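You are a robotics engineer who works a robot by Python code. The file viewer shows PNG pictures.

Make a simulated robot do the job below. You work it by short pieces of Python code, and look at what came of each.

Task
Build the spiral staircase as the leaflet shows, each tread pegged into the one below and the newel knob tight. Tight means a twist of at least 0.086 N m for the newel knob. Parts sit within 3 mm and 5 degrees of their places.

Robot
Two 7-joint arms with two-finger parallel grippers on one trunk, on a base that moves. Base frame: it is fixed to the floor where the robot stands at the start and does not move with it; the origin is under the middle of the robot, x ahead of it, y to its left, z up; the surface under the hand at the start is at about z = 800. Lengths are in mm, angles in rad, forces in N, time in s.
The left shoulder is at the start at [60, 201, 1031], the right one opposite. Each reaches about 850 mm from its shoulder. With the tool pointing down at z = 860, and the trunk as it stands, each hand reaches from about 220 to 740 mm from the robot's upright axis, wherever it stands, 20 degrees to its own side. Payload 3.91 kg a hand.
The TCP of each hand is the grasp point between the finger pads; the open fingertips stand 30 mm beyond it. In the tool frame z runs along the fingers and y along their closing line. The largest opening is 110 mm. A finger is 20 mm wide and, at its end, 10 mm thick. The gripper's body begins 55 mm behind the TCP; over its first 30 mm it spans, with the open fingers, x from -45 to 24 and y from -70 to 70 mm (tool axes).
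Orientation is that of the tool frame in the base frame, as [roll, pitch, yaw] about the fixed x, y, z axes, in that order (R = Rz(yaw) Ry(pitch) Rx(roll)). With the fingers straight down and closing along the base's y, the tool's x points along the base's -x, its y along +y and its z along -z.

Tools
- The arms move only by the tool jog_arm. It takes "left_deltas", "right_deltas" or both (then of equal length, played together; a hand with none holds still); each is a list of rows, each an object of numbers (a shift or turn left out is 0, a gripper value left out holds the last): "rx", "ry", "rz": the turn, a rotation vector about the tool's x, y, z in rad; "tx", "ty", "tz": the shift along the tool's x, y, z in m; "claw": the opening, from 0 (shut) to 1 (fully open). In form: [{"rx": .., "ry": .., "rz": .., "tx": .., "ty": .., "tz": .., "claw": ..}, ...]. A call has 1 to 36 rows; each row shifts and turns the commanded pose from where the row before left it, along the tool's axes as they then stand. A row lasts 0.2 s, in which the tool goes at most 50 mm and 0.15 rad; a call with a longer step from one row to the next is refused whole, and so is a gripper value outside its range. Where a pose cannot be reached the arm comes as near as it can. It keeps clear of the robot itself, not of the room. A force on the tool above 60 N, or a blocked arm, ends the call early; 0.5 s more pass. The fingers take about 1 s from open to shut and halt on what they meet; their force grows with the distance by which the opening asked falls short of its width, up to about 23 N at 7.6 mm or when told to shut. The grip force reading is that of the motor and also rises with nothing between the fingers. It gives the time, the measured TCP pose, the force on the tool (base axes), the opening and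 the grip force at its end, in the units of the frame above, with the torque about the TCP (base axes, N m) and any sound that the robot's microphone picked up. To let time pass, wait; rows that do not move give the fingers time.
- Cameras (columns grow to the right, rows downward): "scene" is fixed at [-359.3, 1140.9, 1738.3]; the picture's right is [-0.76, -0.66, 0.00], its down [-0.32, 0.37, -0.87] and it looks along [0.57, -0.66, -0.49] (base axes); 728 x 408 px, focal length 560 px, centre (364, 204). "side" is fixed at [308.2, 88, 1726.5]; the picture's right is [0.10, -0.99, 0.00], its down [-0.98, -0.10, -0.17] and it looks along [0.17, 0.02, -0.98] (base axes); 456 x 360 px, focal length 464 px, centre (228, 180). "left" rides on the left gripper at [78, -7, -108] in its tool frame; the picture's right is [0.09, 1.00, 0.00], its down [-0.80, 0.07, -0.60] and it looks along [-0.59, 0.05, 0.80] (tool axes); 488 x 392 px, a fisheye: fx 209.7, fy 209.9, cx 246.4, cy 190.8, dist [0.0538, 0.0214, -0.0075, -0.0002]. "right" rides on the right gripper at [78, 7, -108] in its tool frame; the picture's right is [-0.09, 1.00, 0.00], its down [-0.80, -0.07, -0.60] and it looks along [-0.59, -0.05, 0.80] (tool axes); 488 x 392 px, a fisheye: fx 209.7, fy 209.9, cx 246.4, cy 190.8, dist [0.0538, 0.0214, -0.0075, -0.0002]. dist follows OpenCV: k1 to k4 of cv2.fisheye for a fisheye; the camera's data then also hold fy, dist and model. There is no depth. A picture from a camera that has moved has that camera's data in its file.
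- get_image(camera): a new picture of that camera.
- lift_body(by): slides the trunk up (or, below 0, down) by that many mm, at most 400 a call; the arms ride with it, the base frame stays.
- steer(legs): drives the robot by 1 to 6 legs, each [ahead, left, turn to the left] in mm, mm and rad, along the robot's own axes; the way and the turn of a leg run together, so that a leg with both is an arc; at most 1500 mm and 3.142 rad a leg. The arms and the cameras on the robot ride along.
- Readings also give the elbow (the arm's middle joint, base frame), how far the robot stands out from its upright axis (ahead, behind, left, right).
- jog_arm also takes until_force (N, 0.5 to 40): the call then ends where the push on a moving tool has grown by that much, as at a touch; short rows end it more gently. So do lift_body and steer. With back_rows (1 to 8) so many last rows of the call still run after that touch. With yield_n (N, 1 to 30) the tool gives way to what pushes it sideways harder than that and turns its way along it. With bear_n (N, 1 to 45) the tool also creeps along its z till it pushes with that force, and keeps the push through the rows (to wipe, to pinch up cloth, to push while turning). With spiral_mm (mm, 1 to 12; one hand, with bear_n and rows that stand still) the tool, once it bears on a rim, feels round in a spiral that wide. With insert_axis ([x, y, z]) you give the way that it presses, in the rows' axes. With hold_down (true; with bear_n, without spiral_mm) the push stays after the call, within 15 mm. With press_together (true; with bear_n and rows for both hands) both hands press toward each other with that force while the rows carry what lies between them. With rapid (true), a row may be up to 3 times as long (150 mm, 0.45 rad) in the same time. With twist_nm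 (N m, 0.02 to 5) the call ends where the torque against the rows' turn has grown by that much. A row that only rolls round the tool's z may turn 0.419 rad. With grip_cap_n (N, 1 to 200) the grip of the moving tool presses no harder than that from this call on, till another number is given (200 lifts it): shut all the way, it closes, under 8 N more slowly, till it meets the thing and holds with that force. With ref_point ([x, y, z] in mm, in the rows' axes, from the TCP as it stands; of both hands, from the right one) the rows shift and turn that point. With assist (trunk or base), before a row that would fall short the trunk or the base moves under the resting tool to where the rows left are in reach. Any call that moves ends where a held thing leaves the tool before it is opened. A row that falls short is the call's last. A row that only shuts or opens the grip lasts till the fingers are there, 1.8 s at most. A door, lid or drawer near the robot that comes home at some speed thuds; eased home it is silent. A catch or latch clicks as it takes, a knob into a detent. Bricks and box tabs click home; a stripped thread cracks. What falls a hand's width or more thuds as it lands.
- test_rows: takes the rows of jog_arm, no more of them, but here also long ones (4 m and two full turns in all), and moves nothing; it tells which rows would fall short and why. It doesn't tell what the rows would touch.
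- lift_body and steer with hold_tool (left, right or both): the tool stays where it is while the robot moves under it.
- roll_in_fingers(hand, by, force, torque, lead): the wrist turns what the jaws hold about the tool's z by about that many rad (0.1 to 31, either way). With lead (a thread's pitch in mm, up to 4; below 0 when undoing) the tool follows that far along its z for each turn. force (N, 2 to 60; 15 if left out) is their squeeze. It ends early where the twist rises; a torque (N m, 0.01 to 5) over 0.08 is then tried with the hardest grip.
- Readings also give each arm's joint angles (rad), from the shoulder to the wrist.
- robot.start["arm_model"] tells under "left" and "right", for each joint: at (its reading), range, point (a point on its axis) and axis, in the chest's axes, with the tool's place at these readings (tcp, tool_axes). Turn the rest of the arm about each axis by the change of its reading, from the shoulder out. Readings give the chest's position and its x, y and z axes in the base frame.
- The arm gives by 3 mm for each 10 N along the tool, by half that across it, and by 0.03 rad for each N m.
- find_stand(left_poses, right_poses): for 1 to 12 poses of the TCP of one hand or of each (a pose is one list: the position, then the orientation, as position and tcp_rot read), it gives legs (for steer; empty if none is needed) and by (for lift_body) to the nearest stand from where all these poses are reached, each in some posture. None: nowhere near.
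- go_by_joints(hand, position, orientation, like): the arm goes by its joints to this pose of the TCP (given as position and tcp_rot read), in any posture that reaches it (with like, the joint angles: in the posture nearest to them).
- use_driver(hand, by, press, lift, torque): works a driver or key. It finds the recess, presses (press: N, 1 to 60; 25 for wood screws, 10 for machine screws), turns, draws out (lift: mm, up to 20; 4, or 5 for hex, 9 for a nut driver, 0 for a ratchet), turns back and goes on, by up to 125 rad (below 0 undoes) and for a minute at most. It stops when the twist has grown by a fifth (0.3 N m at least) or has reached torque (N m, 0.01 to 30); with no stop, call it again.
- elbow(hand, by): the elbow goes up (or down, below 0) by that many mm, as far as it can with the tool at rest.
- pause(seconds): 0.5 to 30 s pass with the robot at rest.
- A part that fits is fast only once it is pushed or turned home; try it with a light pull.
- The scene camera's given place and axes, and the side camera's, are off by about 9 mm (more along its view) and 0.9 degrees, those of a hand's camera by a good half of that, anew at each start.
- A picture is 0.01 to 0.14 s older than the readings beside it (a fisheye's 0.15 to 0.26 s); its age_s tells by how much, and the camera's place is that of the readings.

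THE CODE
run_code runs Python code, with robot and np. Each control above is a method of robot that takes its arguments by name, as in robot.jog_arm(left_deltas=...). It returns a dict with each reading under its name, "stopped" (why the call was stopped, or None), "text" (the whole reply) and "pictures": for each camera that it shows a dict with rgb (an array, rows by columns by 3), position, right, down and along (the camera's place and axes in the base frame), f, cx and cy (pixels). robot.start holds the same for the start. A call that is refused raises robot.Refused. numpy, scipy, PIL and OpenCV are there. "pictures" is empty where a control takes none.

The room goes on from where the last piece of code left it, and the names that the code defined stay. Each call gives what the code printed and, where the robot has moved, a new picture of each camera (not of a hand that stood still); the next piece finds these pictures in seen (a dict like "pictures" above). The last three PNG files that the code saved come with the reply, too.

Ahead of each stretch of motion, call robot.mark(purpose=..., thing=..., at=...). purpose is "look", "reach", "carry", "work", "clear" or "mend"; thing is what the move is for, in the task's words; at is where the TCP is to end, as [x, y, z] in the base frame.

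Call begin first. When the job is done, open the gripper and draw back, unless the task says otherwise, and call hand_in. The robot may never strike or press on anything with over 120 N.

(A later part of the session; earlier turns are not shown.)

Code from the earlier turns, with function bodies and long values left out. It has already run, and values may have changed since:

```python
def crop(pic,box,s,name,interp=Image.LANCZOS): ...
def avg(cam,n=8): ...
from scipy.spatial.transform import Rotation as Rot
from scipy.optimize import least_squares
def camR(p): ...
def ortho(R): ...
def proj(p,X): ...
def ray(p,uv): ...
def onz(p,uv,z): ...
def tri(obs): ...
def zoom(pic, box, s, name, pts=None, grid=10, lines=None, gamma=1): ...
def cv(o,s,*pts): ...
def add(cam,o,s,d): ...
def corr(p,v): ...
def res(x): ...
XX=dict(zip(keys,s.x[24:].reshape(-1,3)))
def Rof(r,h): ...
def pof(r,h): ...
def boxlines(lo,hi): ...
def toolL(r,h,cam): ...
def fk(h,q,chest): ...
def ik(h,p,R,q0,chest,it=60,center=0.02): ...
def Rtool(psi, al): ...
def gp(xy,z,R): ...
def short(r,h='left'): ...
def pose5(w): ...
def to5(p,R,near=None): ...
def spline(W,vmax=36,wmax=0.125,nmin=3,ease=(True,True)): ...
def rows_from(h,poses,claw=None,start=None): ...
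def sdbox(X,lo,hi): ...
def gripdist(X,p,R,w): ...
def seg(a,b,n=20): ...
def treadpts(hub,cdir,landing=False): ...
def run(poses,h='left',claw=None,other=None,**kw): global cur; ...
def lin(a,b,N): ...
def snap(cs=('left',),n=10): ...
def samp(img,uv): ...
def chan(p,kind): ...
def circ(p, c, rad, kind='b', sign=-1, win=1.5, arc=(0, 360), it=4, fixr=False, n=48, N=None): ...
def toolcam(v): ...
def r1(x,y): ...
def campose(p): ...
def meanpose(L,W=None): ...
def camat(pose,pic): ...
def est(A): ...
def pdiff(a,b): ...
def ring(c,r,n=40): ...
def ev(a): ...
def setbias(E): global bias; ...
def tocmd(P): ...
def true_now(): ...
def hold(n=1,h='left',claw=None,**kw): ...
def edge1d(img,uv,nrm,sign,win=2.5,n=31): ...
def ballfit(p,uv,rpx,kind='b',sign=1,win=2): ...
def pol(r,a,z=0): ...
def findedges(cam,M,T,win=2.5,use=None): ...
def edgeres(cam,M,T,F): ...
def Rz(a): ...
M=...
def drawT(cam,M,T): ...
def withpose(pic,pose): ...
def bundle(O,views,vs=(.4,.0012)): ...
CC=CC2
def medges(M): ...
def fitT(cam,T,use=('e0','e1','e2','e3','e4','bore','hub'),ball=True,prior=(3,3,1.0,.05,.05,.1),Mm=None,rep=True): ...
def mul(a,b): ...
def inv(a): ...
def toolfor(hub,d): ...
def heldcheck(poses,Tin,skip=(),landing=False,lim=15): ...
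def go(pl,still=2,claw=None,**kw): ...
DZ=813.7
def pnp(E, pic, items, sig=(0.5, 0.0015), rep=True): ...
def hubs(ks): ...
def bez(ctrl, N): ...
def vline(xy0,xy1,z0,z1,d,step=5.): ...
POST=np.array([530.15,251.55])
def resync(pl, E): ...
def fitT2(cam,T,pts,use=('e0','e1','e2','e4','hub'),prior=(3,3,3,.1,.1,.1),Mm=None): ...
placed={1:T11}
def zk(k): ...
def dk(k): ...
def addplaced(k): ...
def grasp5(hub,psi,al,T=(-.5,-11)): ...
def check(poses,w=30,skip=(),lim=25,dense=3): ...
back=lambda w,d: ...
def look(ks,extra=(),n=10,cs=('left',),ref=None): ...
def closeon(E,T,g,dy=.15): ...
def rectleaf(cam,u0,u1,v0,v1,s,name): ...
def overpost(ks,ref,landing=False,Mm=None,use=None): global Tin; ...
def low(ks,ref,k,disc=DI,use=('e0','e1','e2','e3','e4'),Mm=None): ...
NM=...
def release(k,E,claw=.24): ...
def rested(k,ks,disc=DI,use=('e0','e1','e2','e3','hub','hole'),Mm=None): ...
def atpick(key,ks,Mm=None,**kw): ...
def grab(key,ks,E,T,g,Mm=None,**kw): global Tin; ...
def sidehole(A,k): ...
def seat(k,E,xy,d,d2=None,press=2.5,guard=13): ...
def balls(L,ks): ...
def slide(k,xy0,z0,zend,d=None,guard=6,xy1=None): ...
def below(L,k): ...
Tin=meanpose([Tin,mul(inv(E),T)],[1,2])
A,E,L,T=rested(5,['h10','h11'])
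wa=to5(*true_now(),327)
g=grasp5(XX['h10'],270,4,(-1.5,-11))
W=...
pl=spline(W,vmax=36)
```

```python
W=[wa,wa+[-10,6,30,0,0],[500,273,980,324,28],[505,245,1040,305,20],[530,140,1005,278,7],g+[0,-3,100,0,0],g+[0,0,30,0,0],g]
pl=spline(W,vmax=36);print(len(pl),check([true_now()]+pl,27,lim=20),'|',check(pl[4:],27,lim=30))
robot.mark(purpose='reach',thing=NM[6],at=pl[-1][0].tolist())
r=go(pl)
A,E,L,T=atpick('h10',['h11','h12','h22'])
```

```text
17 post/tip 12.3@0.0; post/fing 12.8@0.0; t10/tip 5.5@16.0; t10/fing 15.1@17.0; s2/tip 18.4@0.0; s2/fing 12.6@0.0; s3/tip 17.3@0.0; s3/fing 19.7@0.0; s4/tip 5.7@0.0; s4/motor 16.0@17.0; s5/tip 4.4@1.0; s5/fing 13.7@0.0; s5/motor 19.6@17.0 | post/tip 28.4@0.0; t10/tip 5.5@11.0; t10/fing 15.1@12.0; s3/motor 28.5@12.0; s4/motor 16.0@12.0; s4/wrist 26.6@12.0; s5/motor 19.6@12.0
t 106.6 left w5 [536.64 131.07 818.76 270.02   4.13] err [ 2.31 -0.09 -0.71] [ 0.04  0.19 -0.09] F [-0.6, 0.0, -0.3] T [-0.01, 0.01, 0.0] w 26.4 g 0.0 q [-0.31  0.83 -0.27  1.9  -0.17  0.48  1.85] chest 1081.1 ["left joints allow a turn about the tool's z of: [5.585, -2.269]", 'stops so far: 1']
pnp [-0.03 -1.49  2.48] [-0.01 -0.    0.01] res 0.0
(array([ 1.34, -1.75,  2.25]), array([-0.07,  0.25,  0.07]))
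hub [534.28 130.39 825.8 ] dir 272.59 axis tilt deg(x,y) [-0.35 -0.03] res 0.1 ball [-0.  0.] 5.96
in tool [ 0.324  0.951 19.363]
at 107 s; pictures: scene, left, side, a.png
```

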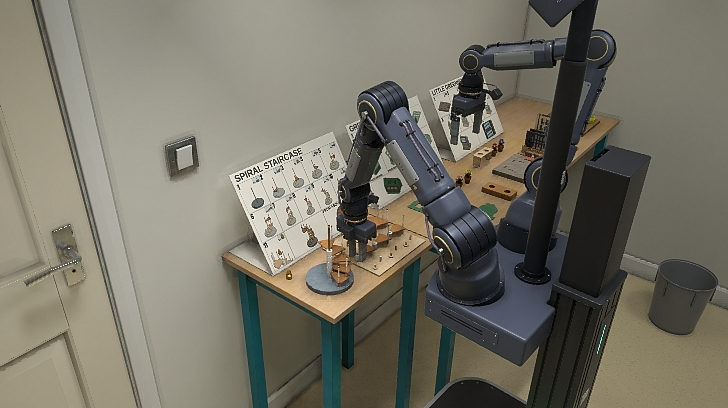

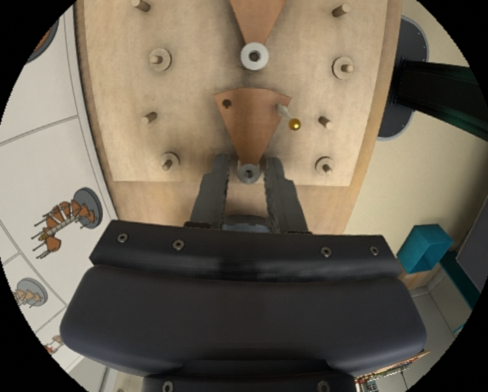

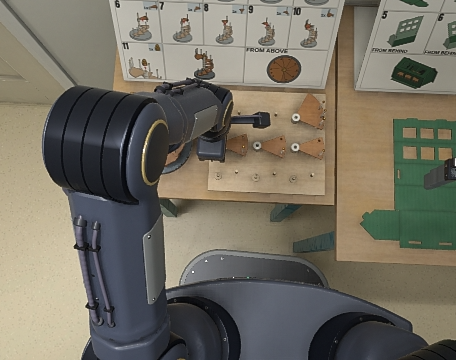

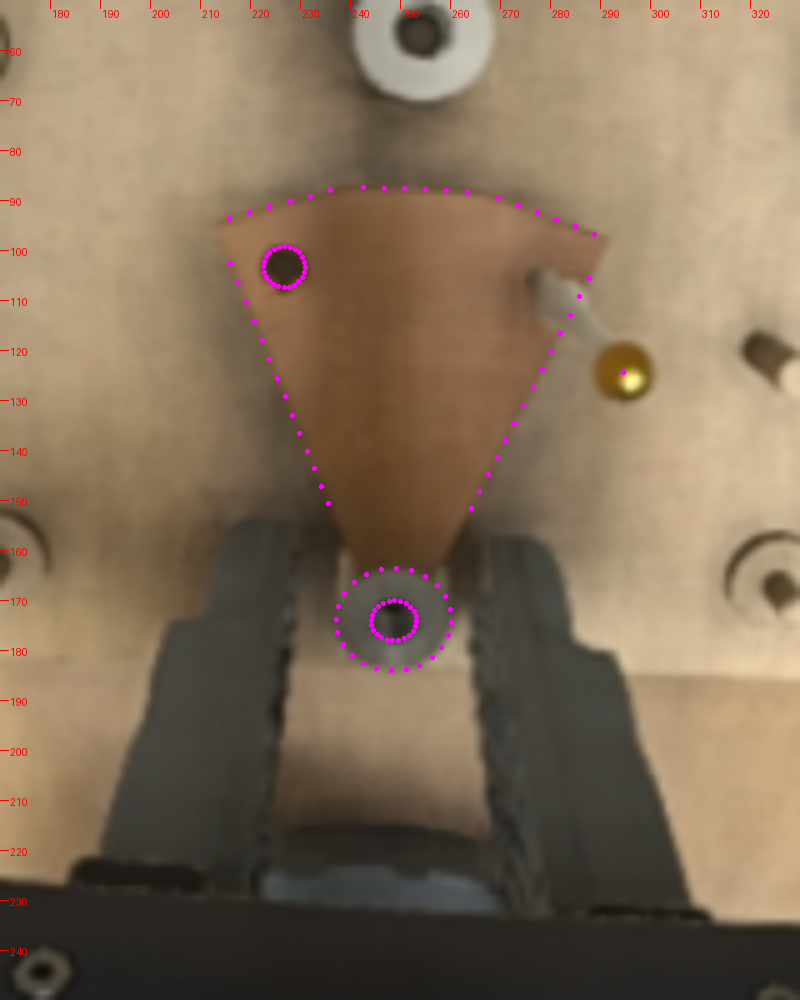

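```python
def pnp(E,pic,items,sig=(.5,.0015),rep=True):
    x=np.zeros(6); mk=lambda x:(E[0]+x[:3],Rot.from_rotvec(x[3:]).as_matrix()@E[1])
    for it in range(3):
        cam=camat(mk(x),pic); D=[]
        for c,rad,kind,sg,arc,n in items:
            an=np.radians(np.linspace(*arc,n,endpoint=False)); N=np.c_[np.cos(an),np.sin(an),0*an]; X=np.array(c)+rad*N
            uv=proj(cam,X); t2=proj(cam,X+.1*np.cross([0,0,1],N))-uv; n2=proj(cam,X+.1*N)-uv; t2/=np.linalg.norm(t2,axis=1)[:,None]; nn=np.c_[t2[:,1],-t2[:,0]]; nn*=np.sign((nn*n2).sum(1))[:,None]
            vis=(uv[:,1]>4)&(uv[:,1]<218)&(np.hypot(uv[:,0]-246,uv[:,1]-191)<235)&~((uv[:,1]>150)&(np.abs(uv[:,0]-247)<40+(uv[:,1]-150)*.3))
            if vis.sum()<6: continue
            X,uv,nn=X[vis],uv[vis],nn[vis]
            e,ok,g=edge1d(chan(cam,kind),uv,nn,sg,2.5); D.append((X,e,nn,ok*np.clip(g/max(np.percentile(g,70),5),0,1)))
        def f(x):
            cam=camat(mk(x),pic); return np.concatenate([((proj(cam,X)-e)*nn).sum(1)*w/.5 for X,e,nn,w in D]+[x/np.repeat(sig,3)])
        s=least_squares(f,x,loss='cauchy',x_scale='jac'); x=s.x
    if rep: print('pnp',x[:3].round(2),np.degrees(x[3:]).round(2),'res',(np.median(np.abs(s.fun))*.5).round(2),'n',len(D))
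    return mk(x)
A,E,L,T=atpick('h10',['h11','h12','h22'],prior=(1,1,.3,.005,.005,.1))
```

```text
pnp [-0.06 -1.59  1.1 ] [-0.01  0.   -0.  ] res 0.13 n 1
(array([ 1.31, -1.84,  0.86]), array([-0.07,  0.25,  0.06]))
hub [534.3  130.29 824.47] dir 272.48 axis tilt deg(x,y) [-0.28 -0.06] res 0.11 ball [-0.02  0.01] 5.96
in tool [ 0.336  0.902 19.311]
at 107 s; pictures: a.png
```

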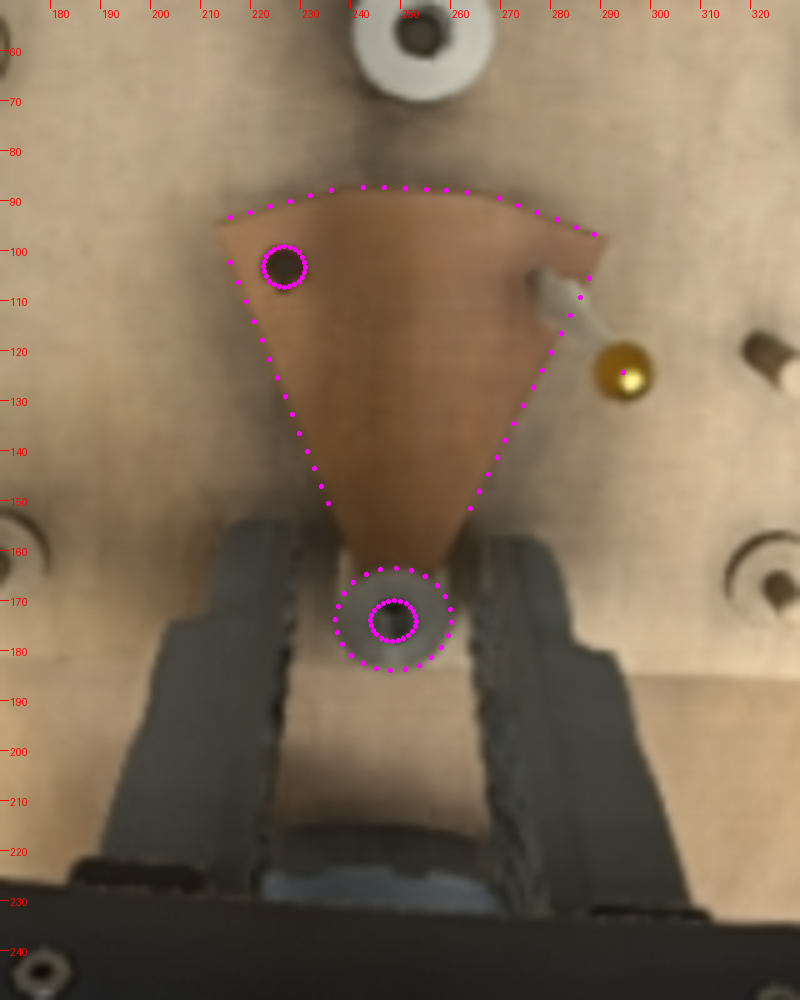

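```python
A,E,L,T=grab('h10',['h11'],E,T,g,prior=(1,1,.3,.02,.02,.1))
wa=to5(*true_now(),270); wb=to5(*toolfor([*POST,997],dk(6)+.4),357)
W=[wa,wa+[0,0,45,0,0],[534,128,945,272,4],[532,165,1020,305,4],wb+[0,-14,22,-8,0],wb]
pl=spline(W,vmax=34);print(len(pl),check([true_now()]+pl,15),heldcheck([true_now()]+pl,Tin))
dn=spline([wb,to5(*toolfor([*POST,zk(6)],dk(6)),357)]);print(check(dn,15),heldcheck(dn,Tin))
print(robot.test_rows(left_deltas=rows_from('left',tocmd(pl+dn)))['text'])
```

```text
t 107.7 left w5 [535.54 133.3  819.06 270.07   4.07] err [1.74 0.27 0.46] [ 0.03 -0.26  0.01] F [-0.1, -0.1, 0.2] T [0.01, -0.01, -0.02] w 15.1 g 23.8 q [-0.32  0.82 -0.27  1.91 -0.18  0.46  1.85] chest 1081.1 ["left joints allow a turn about the tool's z of: [5.585, -2.269]", 'stops so far: 1']
pnp [-0.17 -1.23  1.82] [-0.01  0.   -0.01] res 0.11 n 1
(array([-0.13,  0.06,  1.52]), array([-0.11, -0.17,  0.05]))
hub [534.21 130.66 825.17] dir 273.14 axis tilt deg(x,y) [0.07 0.04] res 0.13 ball [0.   0.01] 6.05
Tin [ 1.858  0.163 19.377]
18 post/tip 11.9@18.0; s4/motor 15.9@0.0; s5/motor 19.5@0.0 {'post': (8.2, 17), 't11': (10.5, 0)}
post/tip 7.3@0.3; post/fing 7.3@2.0; post/body 13.2@5.0; s4/tip 23.0@5.0; s5/tip 6.1@5.0 {'post': (7.9, 0), 's5': (0.0, 4)}
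every row is in reach
at 108 s; pictures: scene, left, side, a.png
```

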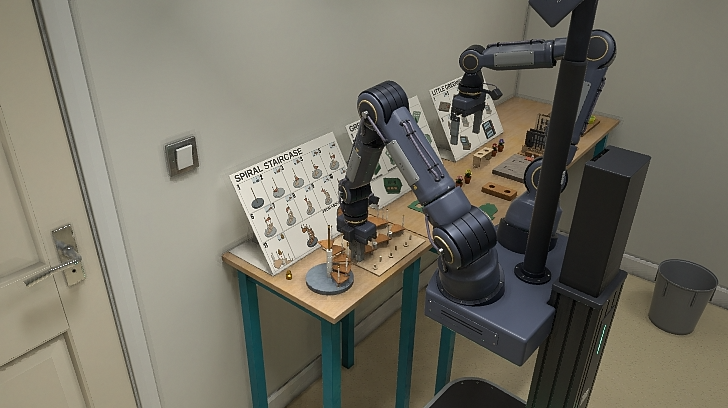

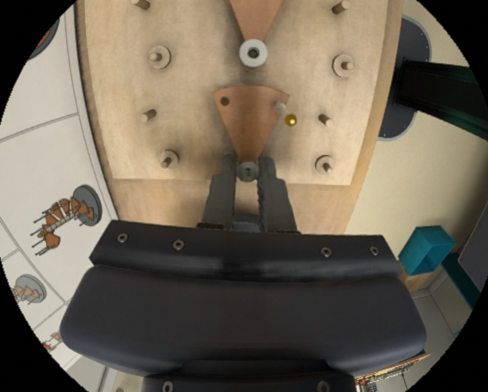

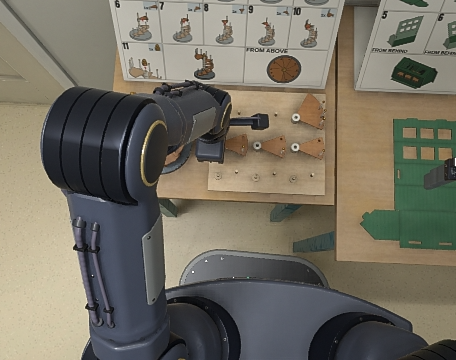

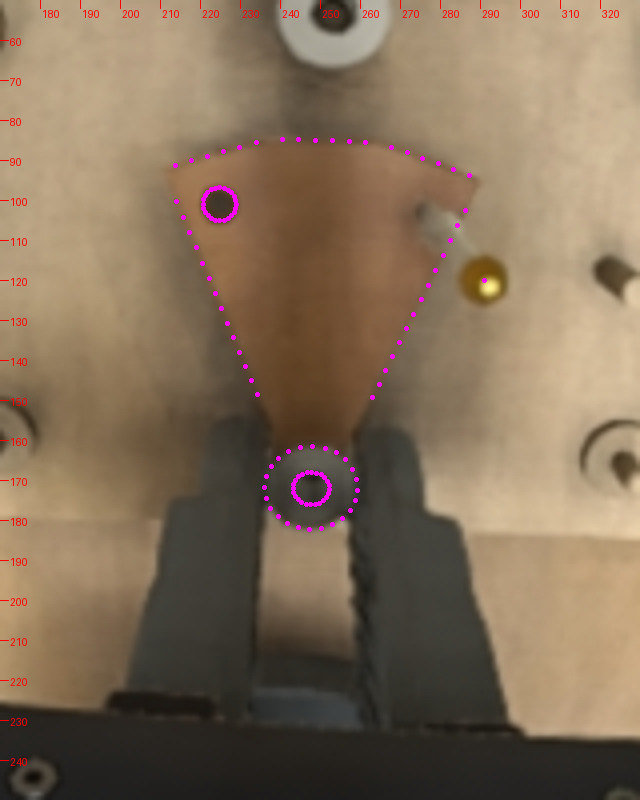

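```python
setbias((E[0]-[0,0,1.15],E[1]))
wa=to5(*true_now(),270); wb=to5(*toolfor([*POST,997.5],dk(6)+.4),357)
W=[wa,wa+[0,0,45,0,0],[534,128,945,272,4],[532,165,1020,305,4],wb+[0,-14,22,-8,0],wb]
pl=spline(W,vmax=34)
robot.mark(purpose='carry',thing=NM[6],at=toolfor([*POST,zk(6)],dk(6))[0].tolist())
r=go(pl)
A,E,L,T=overpost(['h12','h22','h11'],pl[-1]); sidehole(A,5)
zoom(L,(170,50,330,240),6,'c.png',lines=[proj(L,seg([*POST,976],[*POST,900])),proj(L,ring([*POST,DZ],65))],gamma=.8)
```

```text
t 111.8 left w5 [530.11 252.59 993.05 357.32   3.84] err [ 2.23 -0.11  0.98] [0.14 0.11 0.05] F [1.1, 0.3, -0.5] T [-0.03, 0.01, 0.02] w 15.1 g 23.2 q [-0.67  0.38 -0.82  1.89 -0.09  0.88  3.03] chest 1080.6 ["left joints allow a turn about the tool's z of: [6.283, -1.047]", 'stops so far: 1']
pnp [-0.43  0.9  -0.13] [ 0.04  0.03 -0.04] res 0.07 n 3
hub [530.45 253.19 997.59] dir 0.23 axis tilt deg(x,y) [0.18 0.32] res 0.06 ball [0.   0.01] 6.03
shift in hand (array([ 0.19, -0.08, -0.48]), array([-0.22,  0.01,  0.15]))
disc (array([529.925, 251.724, 813.7  ]), 65.3, 0.1797301624318907, 101)
side hole 5 [577.8  235.82 896.32] 0.93 hand [577.76 236.3  896.32] az 341.74 nom 341.95
at 112 s; pictures: scene, left, side, a.png, b.png, c.png
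```

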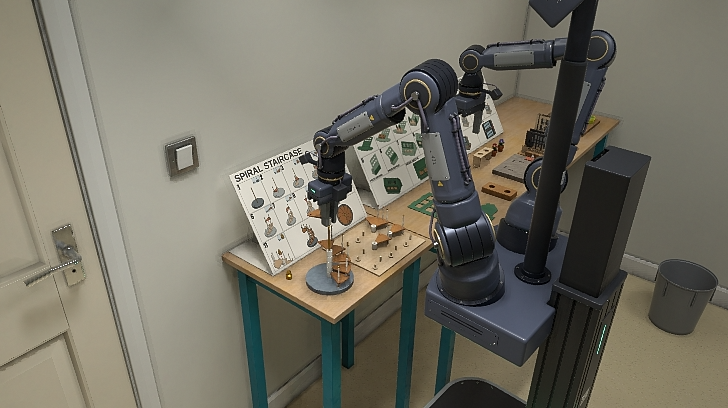

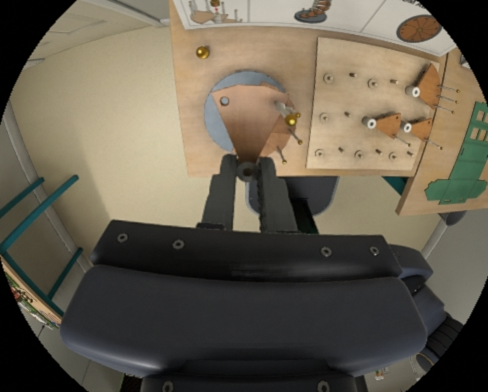

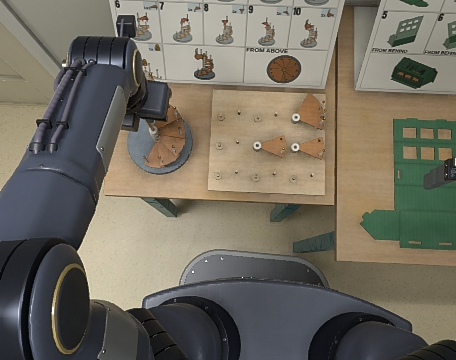

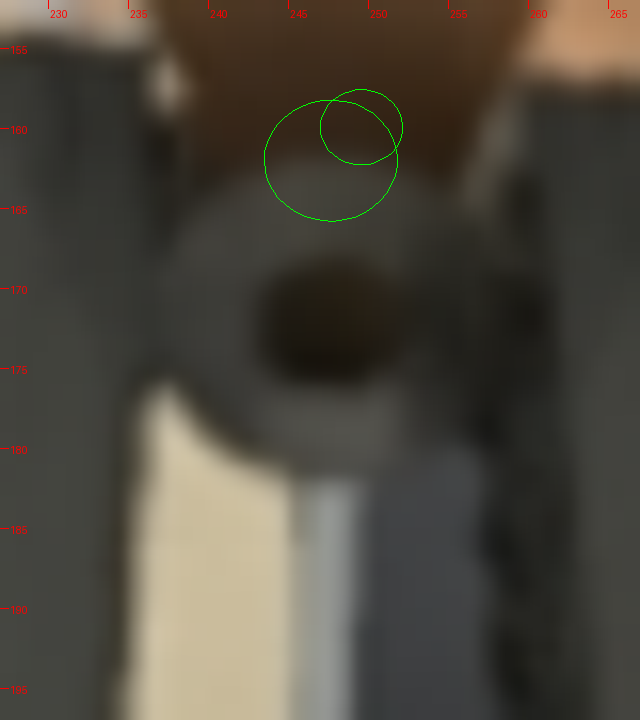

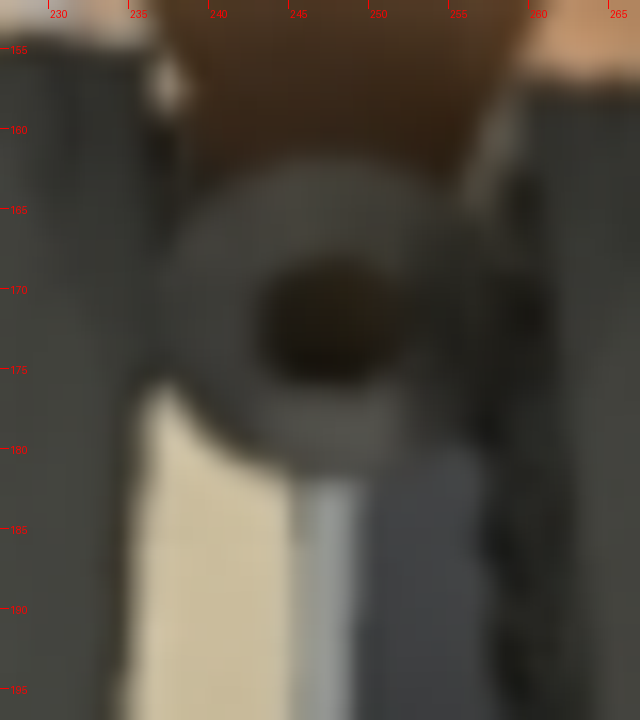

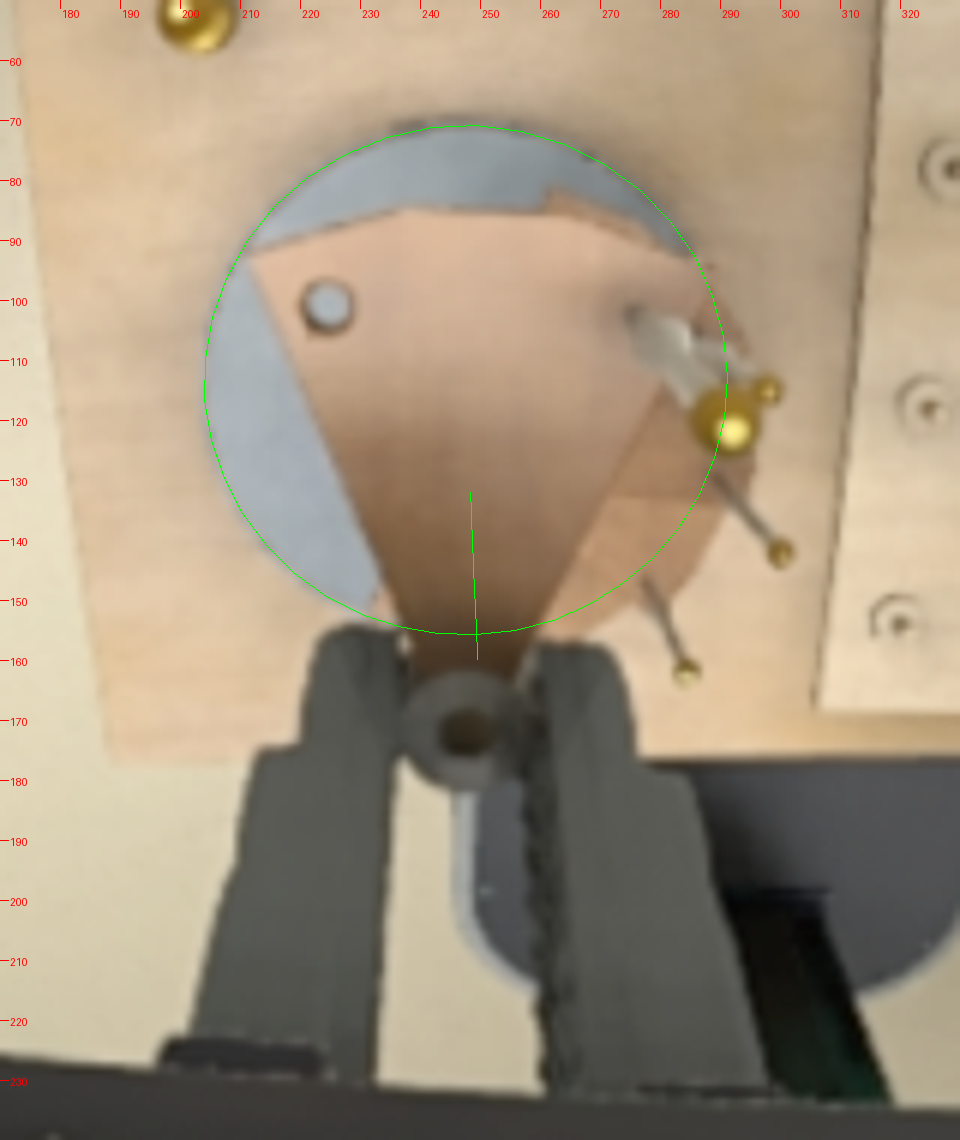

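```python
Lk6=L
DI6=[([*POST,DZ],65.3,'rb',1,(-30,165),80)]
def blind(ks,disc,ref,Mm=None,use=None,n=16):
    A,E,L=look(ks,disc,n=n,cs=('left','side','scene'),ref=ref)
    T=fitT(L,mul(E,Tin),Mm=Mm,**({'use':use} if use else {})); print('shift in hand',pdiff(mul(inv(E),T),Tin)); print('hub bottom',(T[0]-17*T[1][:,2]).round(2),'by Tin',mul(E,Tin)[0].round(2),'off',(T[0][:2]-17*T[1][:2,2]-POST).round(2))
    return A,E,L,T
A,E,L,T=blind(['h12','h22','h11'],DI6,pl[-1])
Tin=meanpose([Tin,mul(inv(E),T)],[1,1]); setbias(E)
pl=[toolfor([530.0,251.9,997],dk(6)+.4),toolfor([530.0,251.9,995.7],dk(6)+.4)]
r=go(pl)
A,E,L,T=blind(['h12','h22','h11'],DI6,pl[-1])
sc=corr(A['scene'],CC['scene'])
zoom(sc,(300,195,360,255),16,'a.png',grid=5,gamma=.7)
```

```text
pnp [-0.27  0.83 -0.41] [ 0.03  0.02 -0.09] res 0.07 n 4
hub [530.63 253.12 997.43] dir 0.17 axis tilt deg(x,y) [0.17 0.37] res 0.07 ball [0.   0.01] 6.04
shift in hand (array([ 0.22, -0.1 , -0.6 ]), array([-0.25,  0.01,  0.15]))
hub bottom [530.58 253.01 980.43] by Tin [530.45 253.03 996.81] off [0.43 1.46]
t 112.7 left w5 [529.06 252.5  989.56 357.28   4.18] err [ 1.62  0.95 -1.1 ] [ 0.16 -0.07 -0.08] F [1.0, -0.2, -0.7] T [0.02, 0.0, 0.01] w 15.1 g 23.1 q [-0.72  0.4  -0.89  1.9  -0.04  0.87  3.  ] chest 1080.0 ["left joints allow a turn about the tool's z of: [6.283, -1.047]", 'stops so far: 1']
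pnp [-0.32 -0.1  -0.05] [-0.02  0.03  0.22] res 0.07 n 4
hub [529.95 252.15 995.04] dir 0.5 axis tilt deg(x,y) [-0.06  0.13] res 0.07 ball [0.   0.02] 5.97
shift in hand (array([ 0.12, -0.01, -0.28]), array([-0.2 ,  0.03,  0.07]))
hub bottom [529.96 252.11 978.04] by Tin [529.84 252.14 994.75] off [-0.19  0.56]
at 113 s; pictures: scene, side, a.png
```

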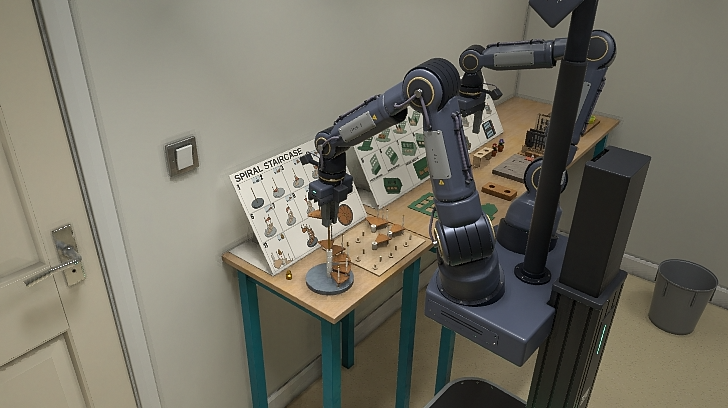

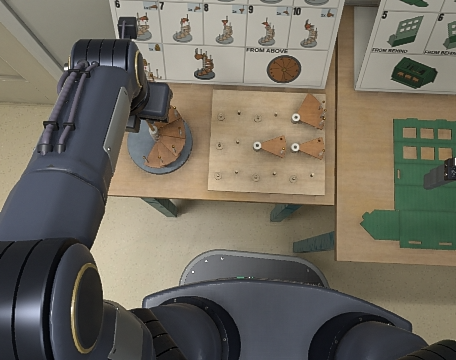

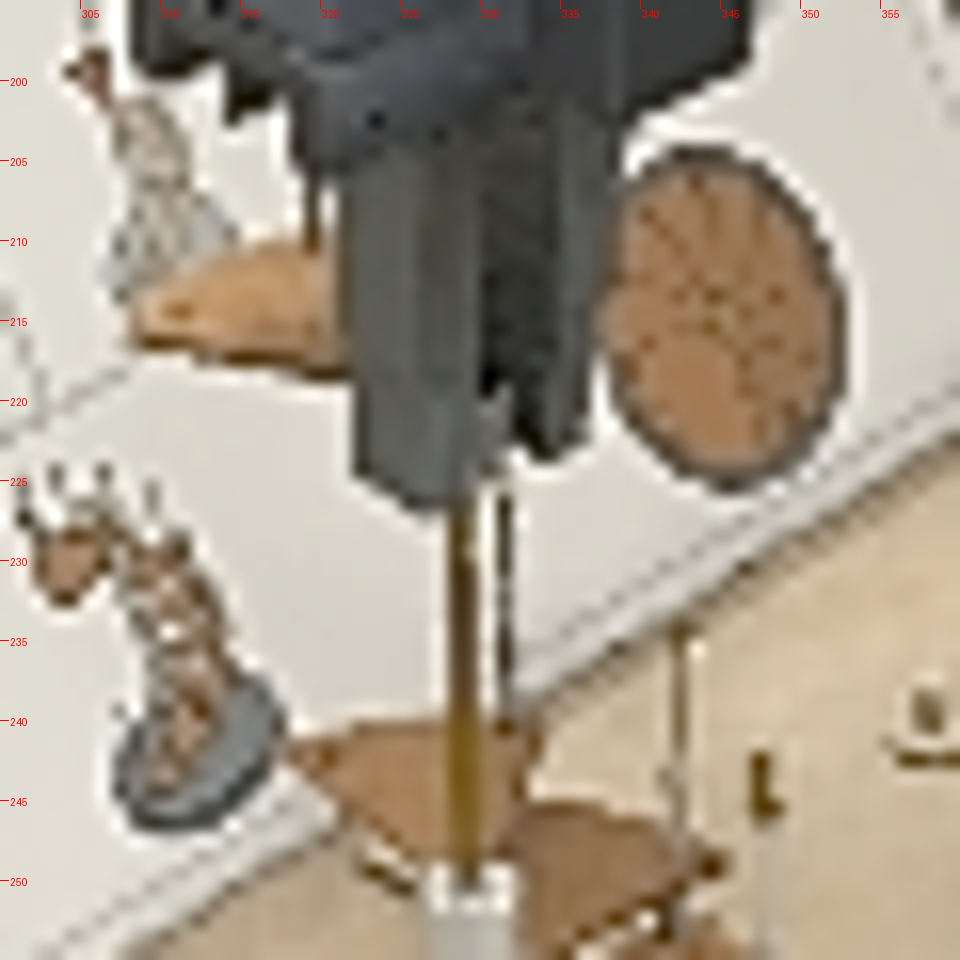

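```python
setbias(E)
r,pl=slide(6,np.array([530.0,251.75]),994.8,zk(6)+7.5,dk(6)+.3,xy1=[529.9,251.5])
A,E,L=low(['h11','h12','h22'],None,6,disc=DI6); balls(L,[3,4,5]); 
zoom(L,(170,50,350,230),6,'a.png',pts=drawT(L,M,mul(E,Tin)),gamma=.7)
```

```text
t 116.7 left w5 [528.31 251.62 918.76 356.98   4.07] err [ 0.86  0.75 -0.35] [ 0.06  0.01 -0.05] F [1.1, 0.5, -0.3] T [-0.01, 0.0, -0.01] w 15.1 g 22.8 q [-0.68  0.62 -0.97  1.98  0.28  0.66  2.7 ] chest 1081.8 ["left joints allow a turn about the tool's z of: [6.283, -1.047]", 'stops so far: 1']
pnp [ 0.2  -0.05  0.37] [-0.  -0.   0.2] res 0.07 n 4
by hand: hub [529.61 251.83 924.14] dir 0.27 tilt [-0.02  0.07] nominal z 915.7 359.95
 ball 3 radial 1.05 tangential 3.29 rpx 2.7
 ball 4 radial 1.31 tangential 3.12 rpx 3.3
 ball 5 radial -0.19 tangential 0.53 rpx 4.5
at 117 s; pictures: scene, left, side, b.png, a.png
```

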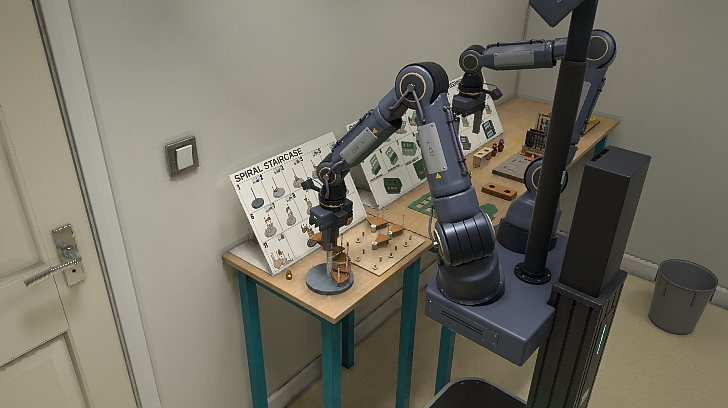

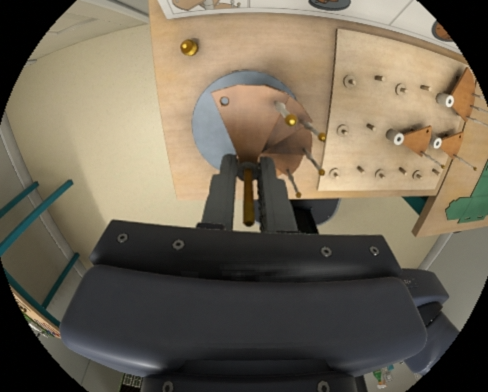

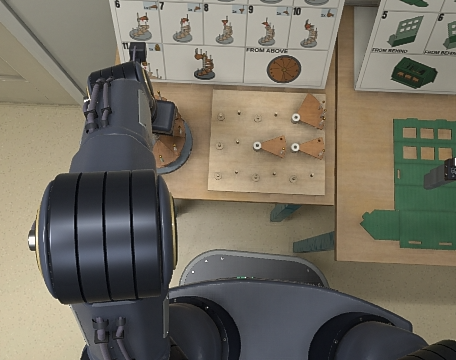

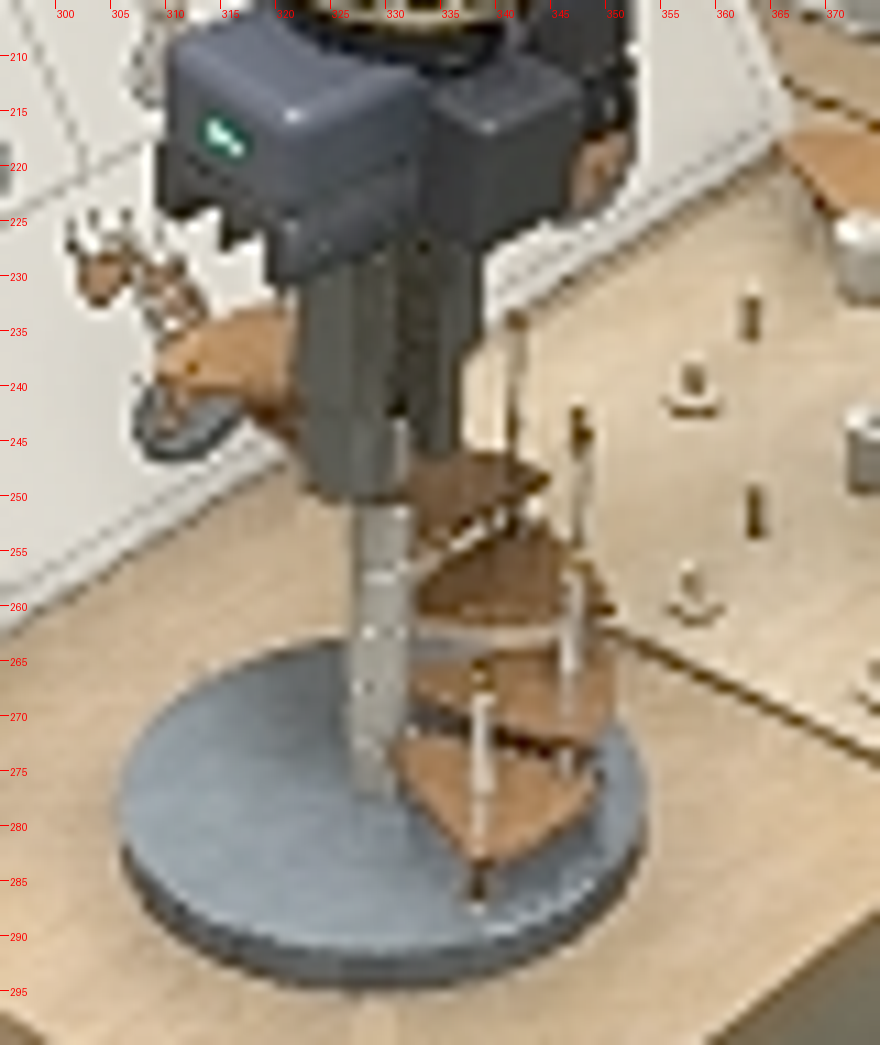

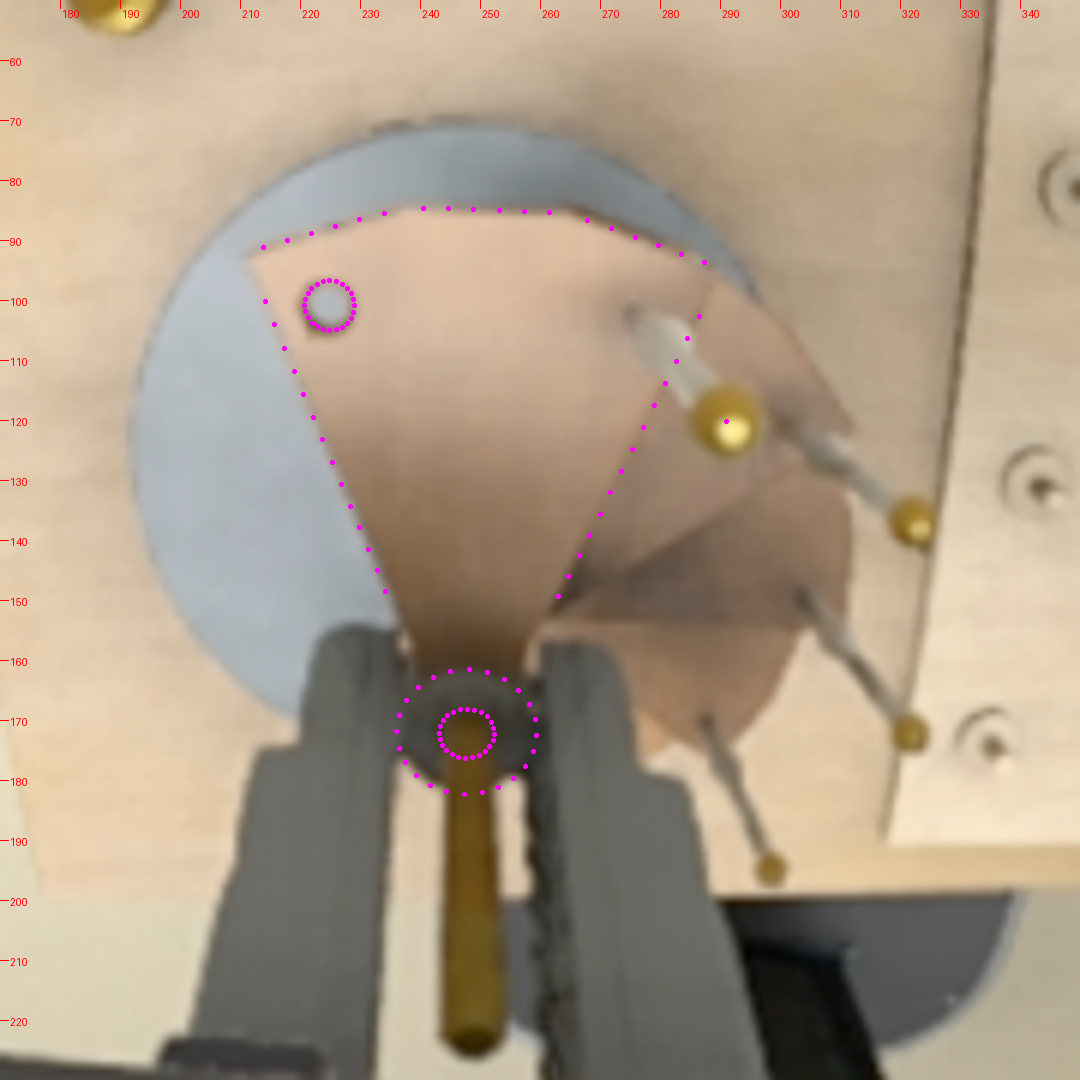

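```python
Lk7=L
below(L,5); below(L,4)
Tw=mul(E,Tin);print('peg',Tw[0]+Tw[1]@pol(50,-18,-20))
zoom(L,(250,80,340,210),8,'a.png',pts=np.vstack([drawT(L,M,placed[5]),drawT(L,M,placed[4])]),gamma=.7)
```

```text
hub [529.68 251.52 898.83] dir 325.85 axis tilt deg(x,y) [ 3.28 -1.91] res 0.01 ball [ 0. -0.] 4.31
   below: hole [577.61 237.68 895.62] peg shoulder [559.3  212.67 878.8 ]
hub [529.99 251.7  882.58] dir 289.23 axis tilt deg(x,y) [ 1.67 -3.14] res 0.0 ball [0. 0.] 3.27
   below: hole [560.21 211.98 879.52] peg shoulder [530.55 202.72 862.84]
peg [577.239 236.584 904.173]
at 117 s; pictures: a.png
```

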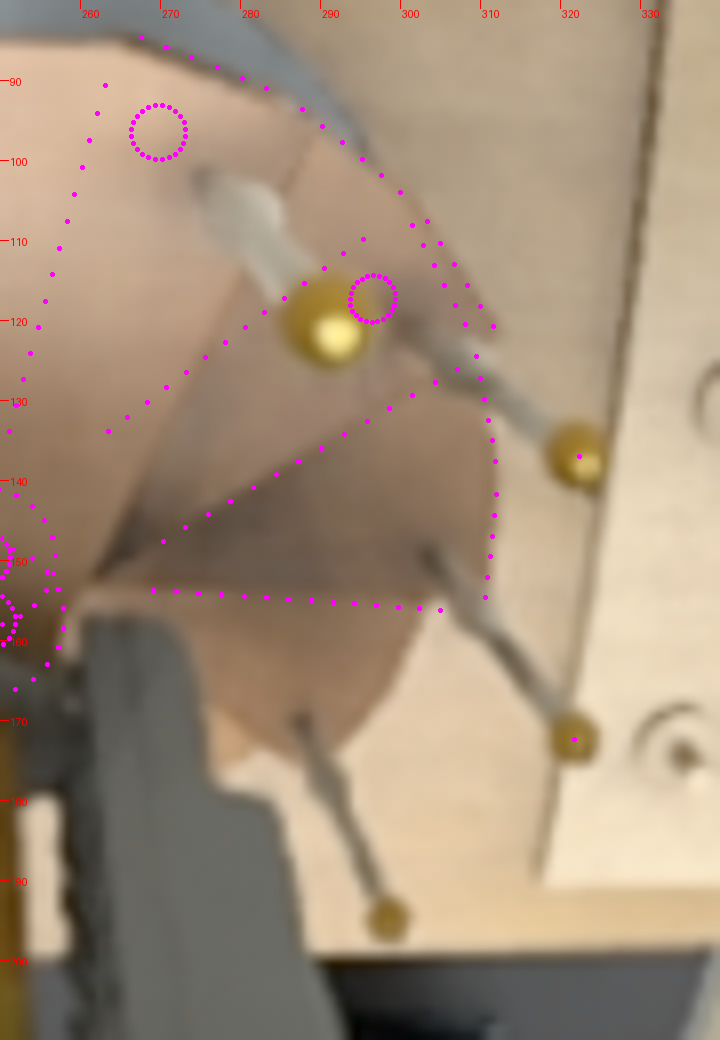

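```python
r,pl=seat(6,E,np.array([529.95,251.7]),360.35,359.7)
A,E,L=low(['h11','h12','h22'],None,6,disc=DI6)
T=fitT(L,mul(E,Tin),use=('e0','e1','e2','e3','hub','hole'),ball=True); balls(L,[3,4,5,6]); print('peg shoulder',T[0]+T[1]@pol(50,-18,-17)); below(L,5)
```

```text
F [-0.65  0.01  0.21]
t 119.3 left w5 [528.35 251.31 910.46 356.7    4.18] err [0.61 0.57 2.28] [-0.02 -0.12  0.24] F [-1.9, -0.2, 6.2] T [0.02, 0.04, 0.01] w 15.1 g 22.6 q [-0.65  0.64 -0.94  1.98  0.3   0.63  2.68] chest 1081.8 ["left joints allow a turn about the tool's z of: [6.283, -1.047]", 'stops so far: 1']
[-2.41, -0.3, 7.04]
pnp [ 0.29 -0.19 -0.21] [ 0.   -0.    0.18] res 0.08 n 4
by hand: hub [529.94 251.62 914.9 ] dir 359.84 tilt [-0.05  0.1 ] nominal z 915.7 359.95
hub [530.12 251.33 915.37] dir 0.3 axis tilt deg(x,y) [-0.25  0.18] res 0.1 ball [-0.  0.] 5.71
 ball 3 radial -0.59 tangential -1.06 rpx 1.4
 ball 4 radial 0.71 tangential 2.72 rpx 3.6
 ball 5 radial 1.19 tangential 1.23 rpx 4.5
 ball 6 radial -0.23 tangential 0.09 rpx 5.7
peg shoulder [577.826 236.077 898.624]
hub [529.69 251.39 898.91] dir 325.4 axis tilt deg(x,y) [ 0.86 -2.03] res 0.04 ball [-0.  0.] 4.54
   below: hole [577.6  237.12 897.69] peg shoulder [559.78 212.3  880.06]
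at 119 s; pictures: scene, left, side, a.png, b.png
```

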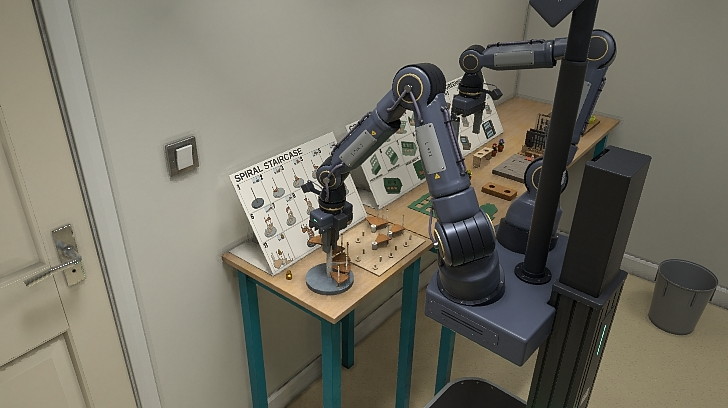

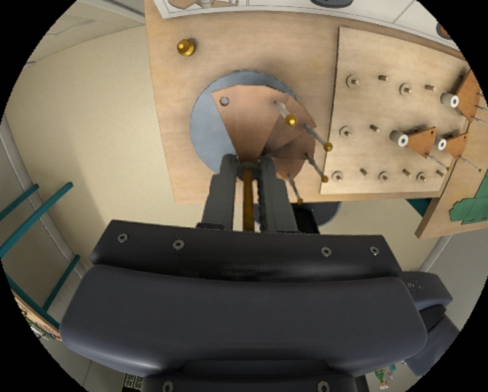

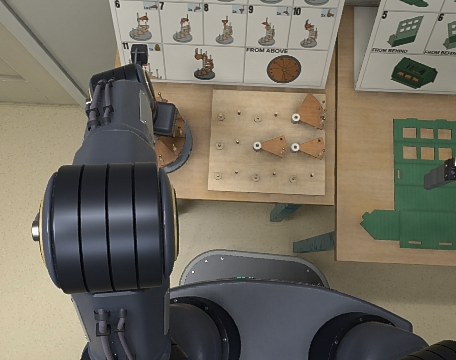

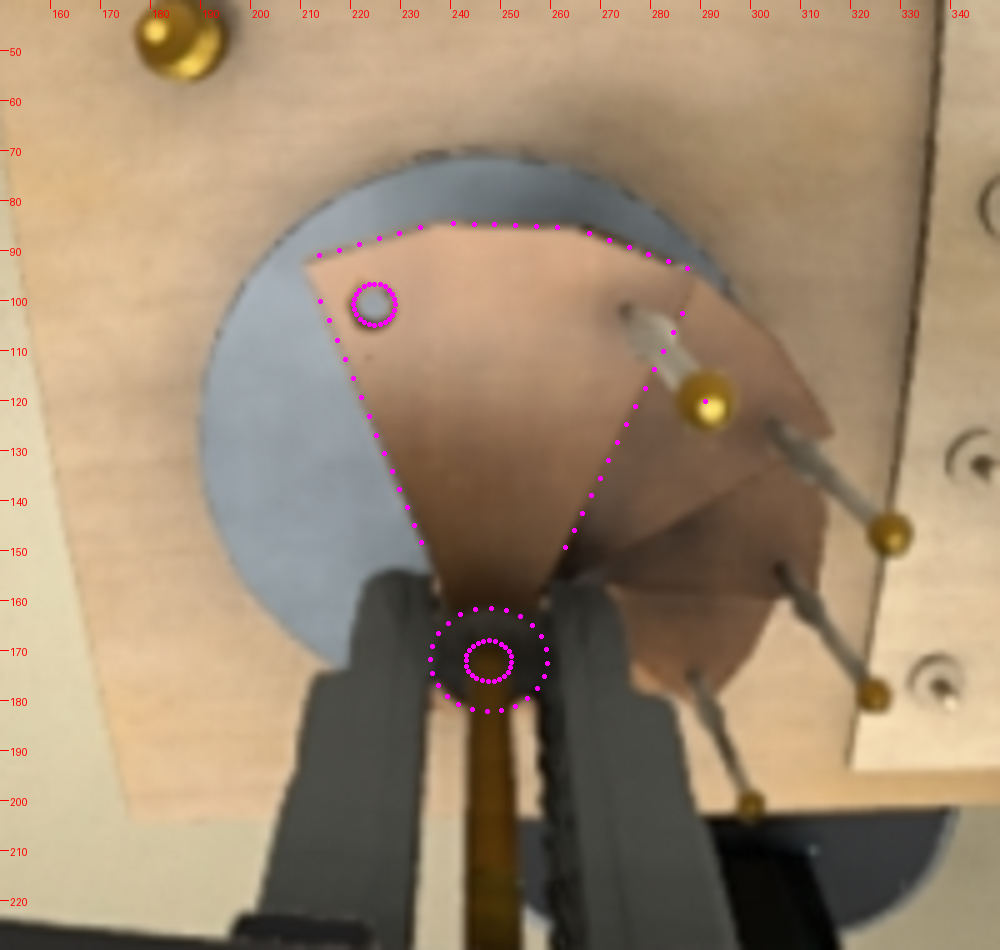

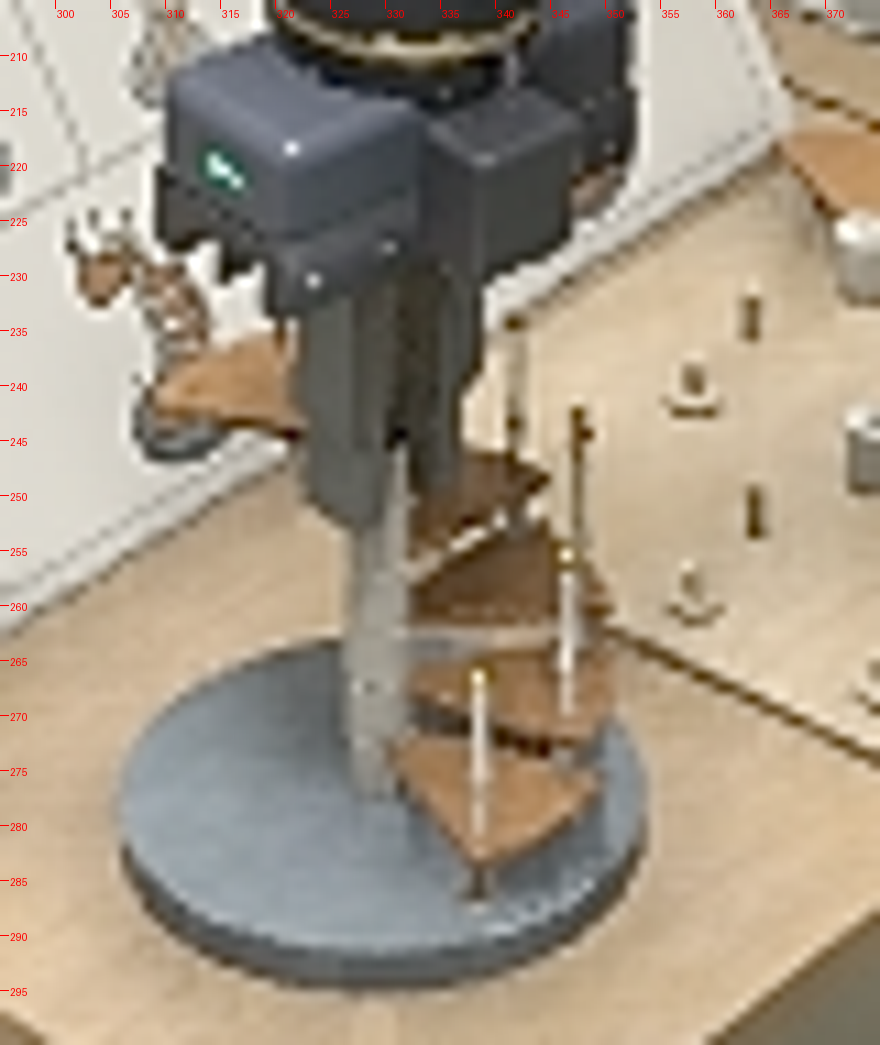

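```python
Lk8=L
r=release(6,E)
A,E,L,T=rested(6,['h11','h12','h22'],disc=DI6); balls(L,[4,5,6]); below(L,5)
setbias(E); wa=to5(*true_now(),357)
g=grasp5(XX['h11'],258,25,(-3,-11))
W=[wa,wa+[0,0,40,0,0],wa+[0,0,110,-3,0],[530,200,1040,320,12],[540,90,980,268,23],g+[0,0,85,0,0],g+[0,0,28,0,0],g]
pl=spline(W,vmax=38);print(len(pl),check([true_now()]+pl,27,lim=20),'|',check(pl[4:],27,lim=30))
Tin7=mul(inv(pose5(g)),(XX['h11'],Rz(272.75)))
wb=to5(*mul((np.array([*POST,997]),Rz(dk(7))),inv(Tin7)),380)
W2=[g,g+[0,0,40,0,0],[537,70,935,262,25],[528,160,1025,320,25],wb+[0,-12,22,-8,0],wb]
pl2=spline(W2,vmax=34); dn=spline([wb,wb+[0,0,zk(7)-997,0,0]])
print(len(pl2),check(pl2+dn,15,lim=20,skip=['t11']))
def sparse(P_,n=36):
    i=np.unique(np.linspace(0,len(P_)-1,min(n,len(P_))).round().astype(int)); return [P_[j] for j in i]
print(robot.test_rows(left_deltas=rows_from('left',tocmd(sparse(pl+pl2+dn))))['text'])
```

```text
t 120.2 left w5 [527.91 251.16 909.96 356.65   4.07] err [0.62 0.42 0.11] [ 0.1  -0.01  0.19] F [-0.2, -0.2, -0.5] T [-0.01, 0.0, -0.01] w 26.1 g 0.1 q [-0.65  0.64 -0.95  1.98  0.3   0.63  2.68] chest 1081.8 ["left joints allow a turn about the tool's z of: [6.283, -1.047]", 'stops so far: 1']
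pnp [0.82 0.18 0.08] [ 0.01 -0.    0.14] res 0.07 n 4
hub [529.96 250.76 916.4 ] dir 1.67 axis tilt deg(x,y) [ 2.85 -0.15] res 0.14 ball [-0. -0.] 5.88
 hole [576.99 267.59 914.1 ] nominal [577.72 266.96 915.7 ] peg shoulder [577.04 236.75 896.99] nominal [577.69 236.06 898.7 ]
 ball 4 radial 1.06 tangential 2.28 rpx 3.6
 ball 5 radial 0.73 tangential -1.84 rpx 4.6
 ball 6 radial -0.24 tangential -1.27 rpx 5.5
hub [529.51 251.29 899.09] dir 325.34 axis tilt deg(x,y) [ 2.3  -2.11] res 0.01 ball [-0.  0.] 4.55
   below: hole [577.36 236.99 896.63] peg shoulder [559.1  212.21 879.43]
22 post/tip 9.7@3.7; post/fing 12.8@2.7; post/body 11.2@0.0; t11/tip 5.8@22.0; t11/fing 16.0@22.0; s5/tip 5.1@0.0; s6/tip 5.4@0.0; s6/fing 13.5@0.0 | t11/tip 5.8@17.0; t11/fing 16.0@17.0
22 post/tip 7.5@26.0; post/fing 8.0@26.0; s5/tip 19.8@26.0; s6/tip 4.8@26.0
every row is in reach
at 120 s; pictures: scene, left, side, d.png
```

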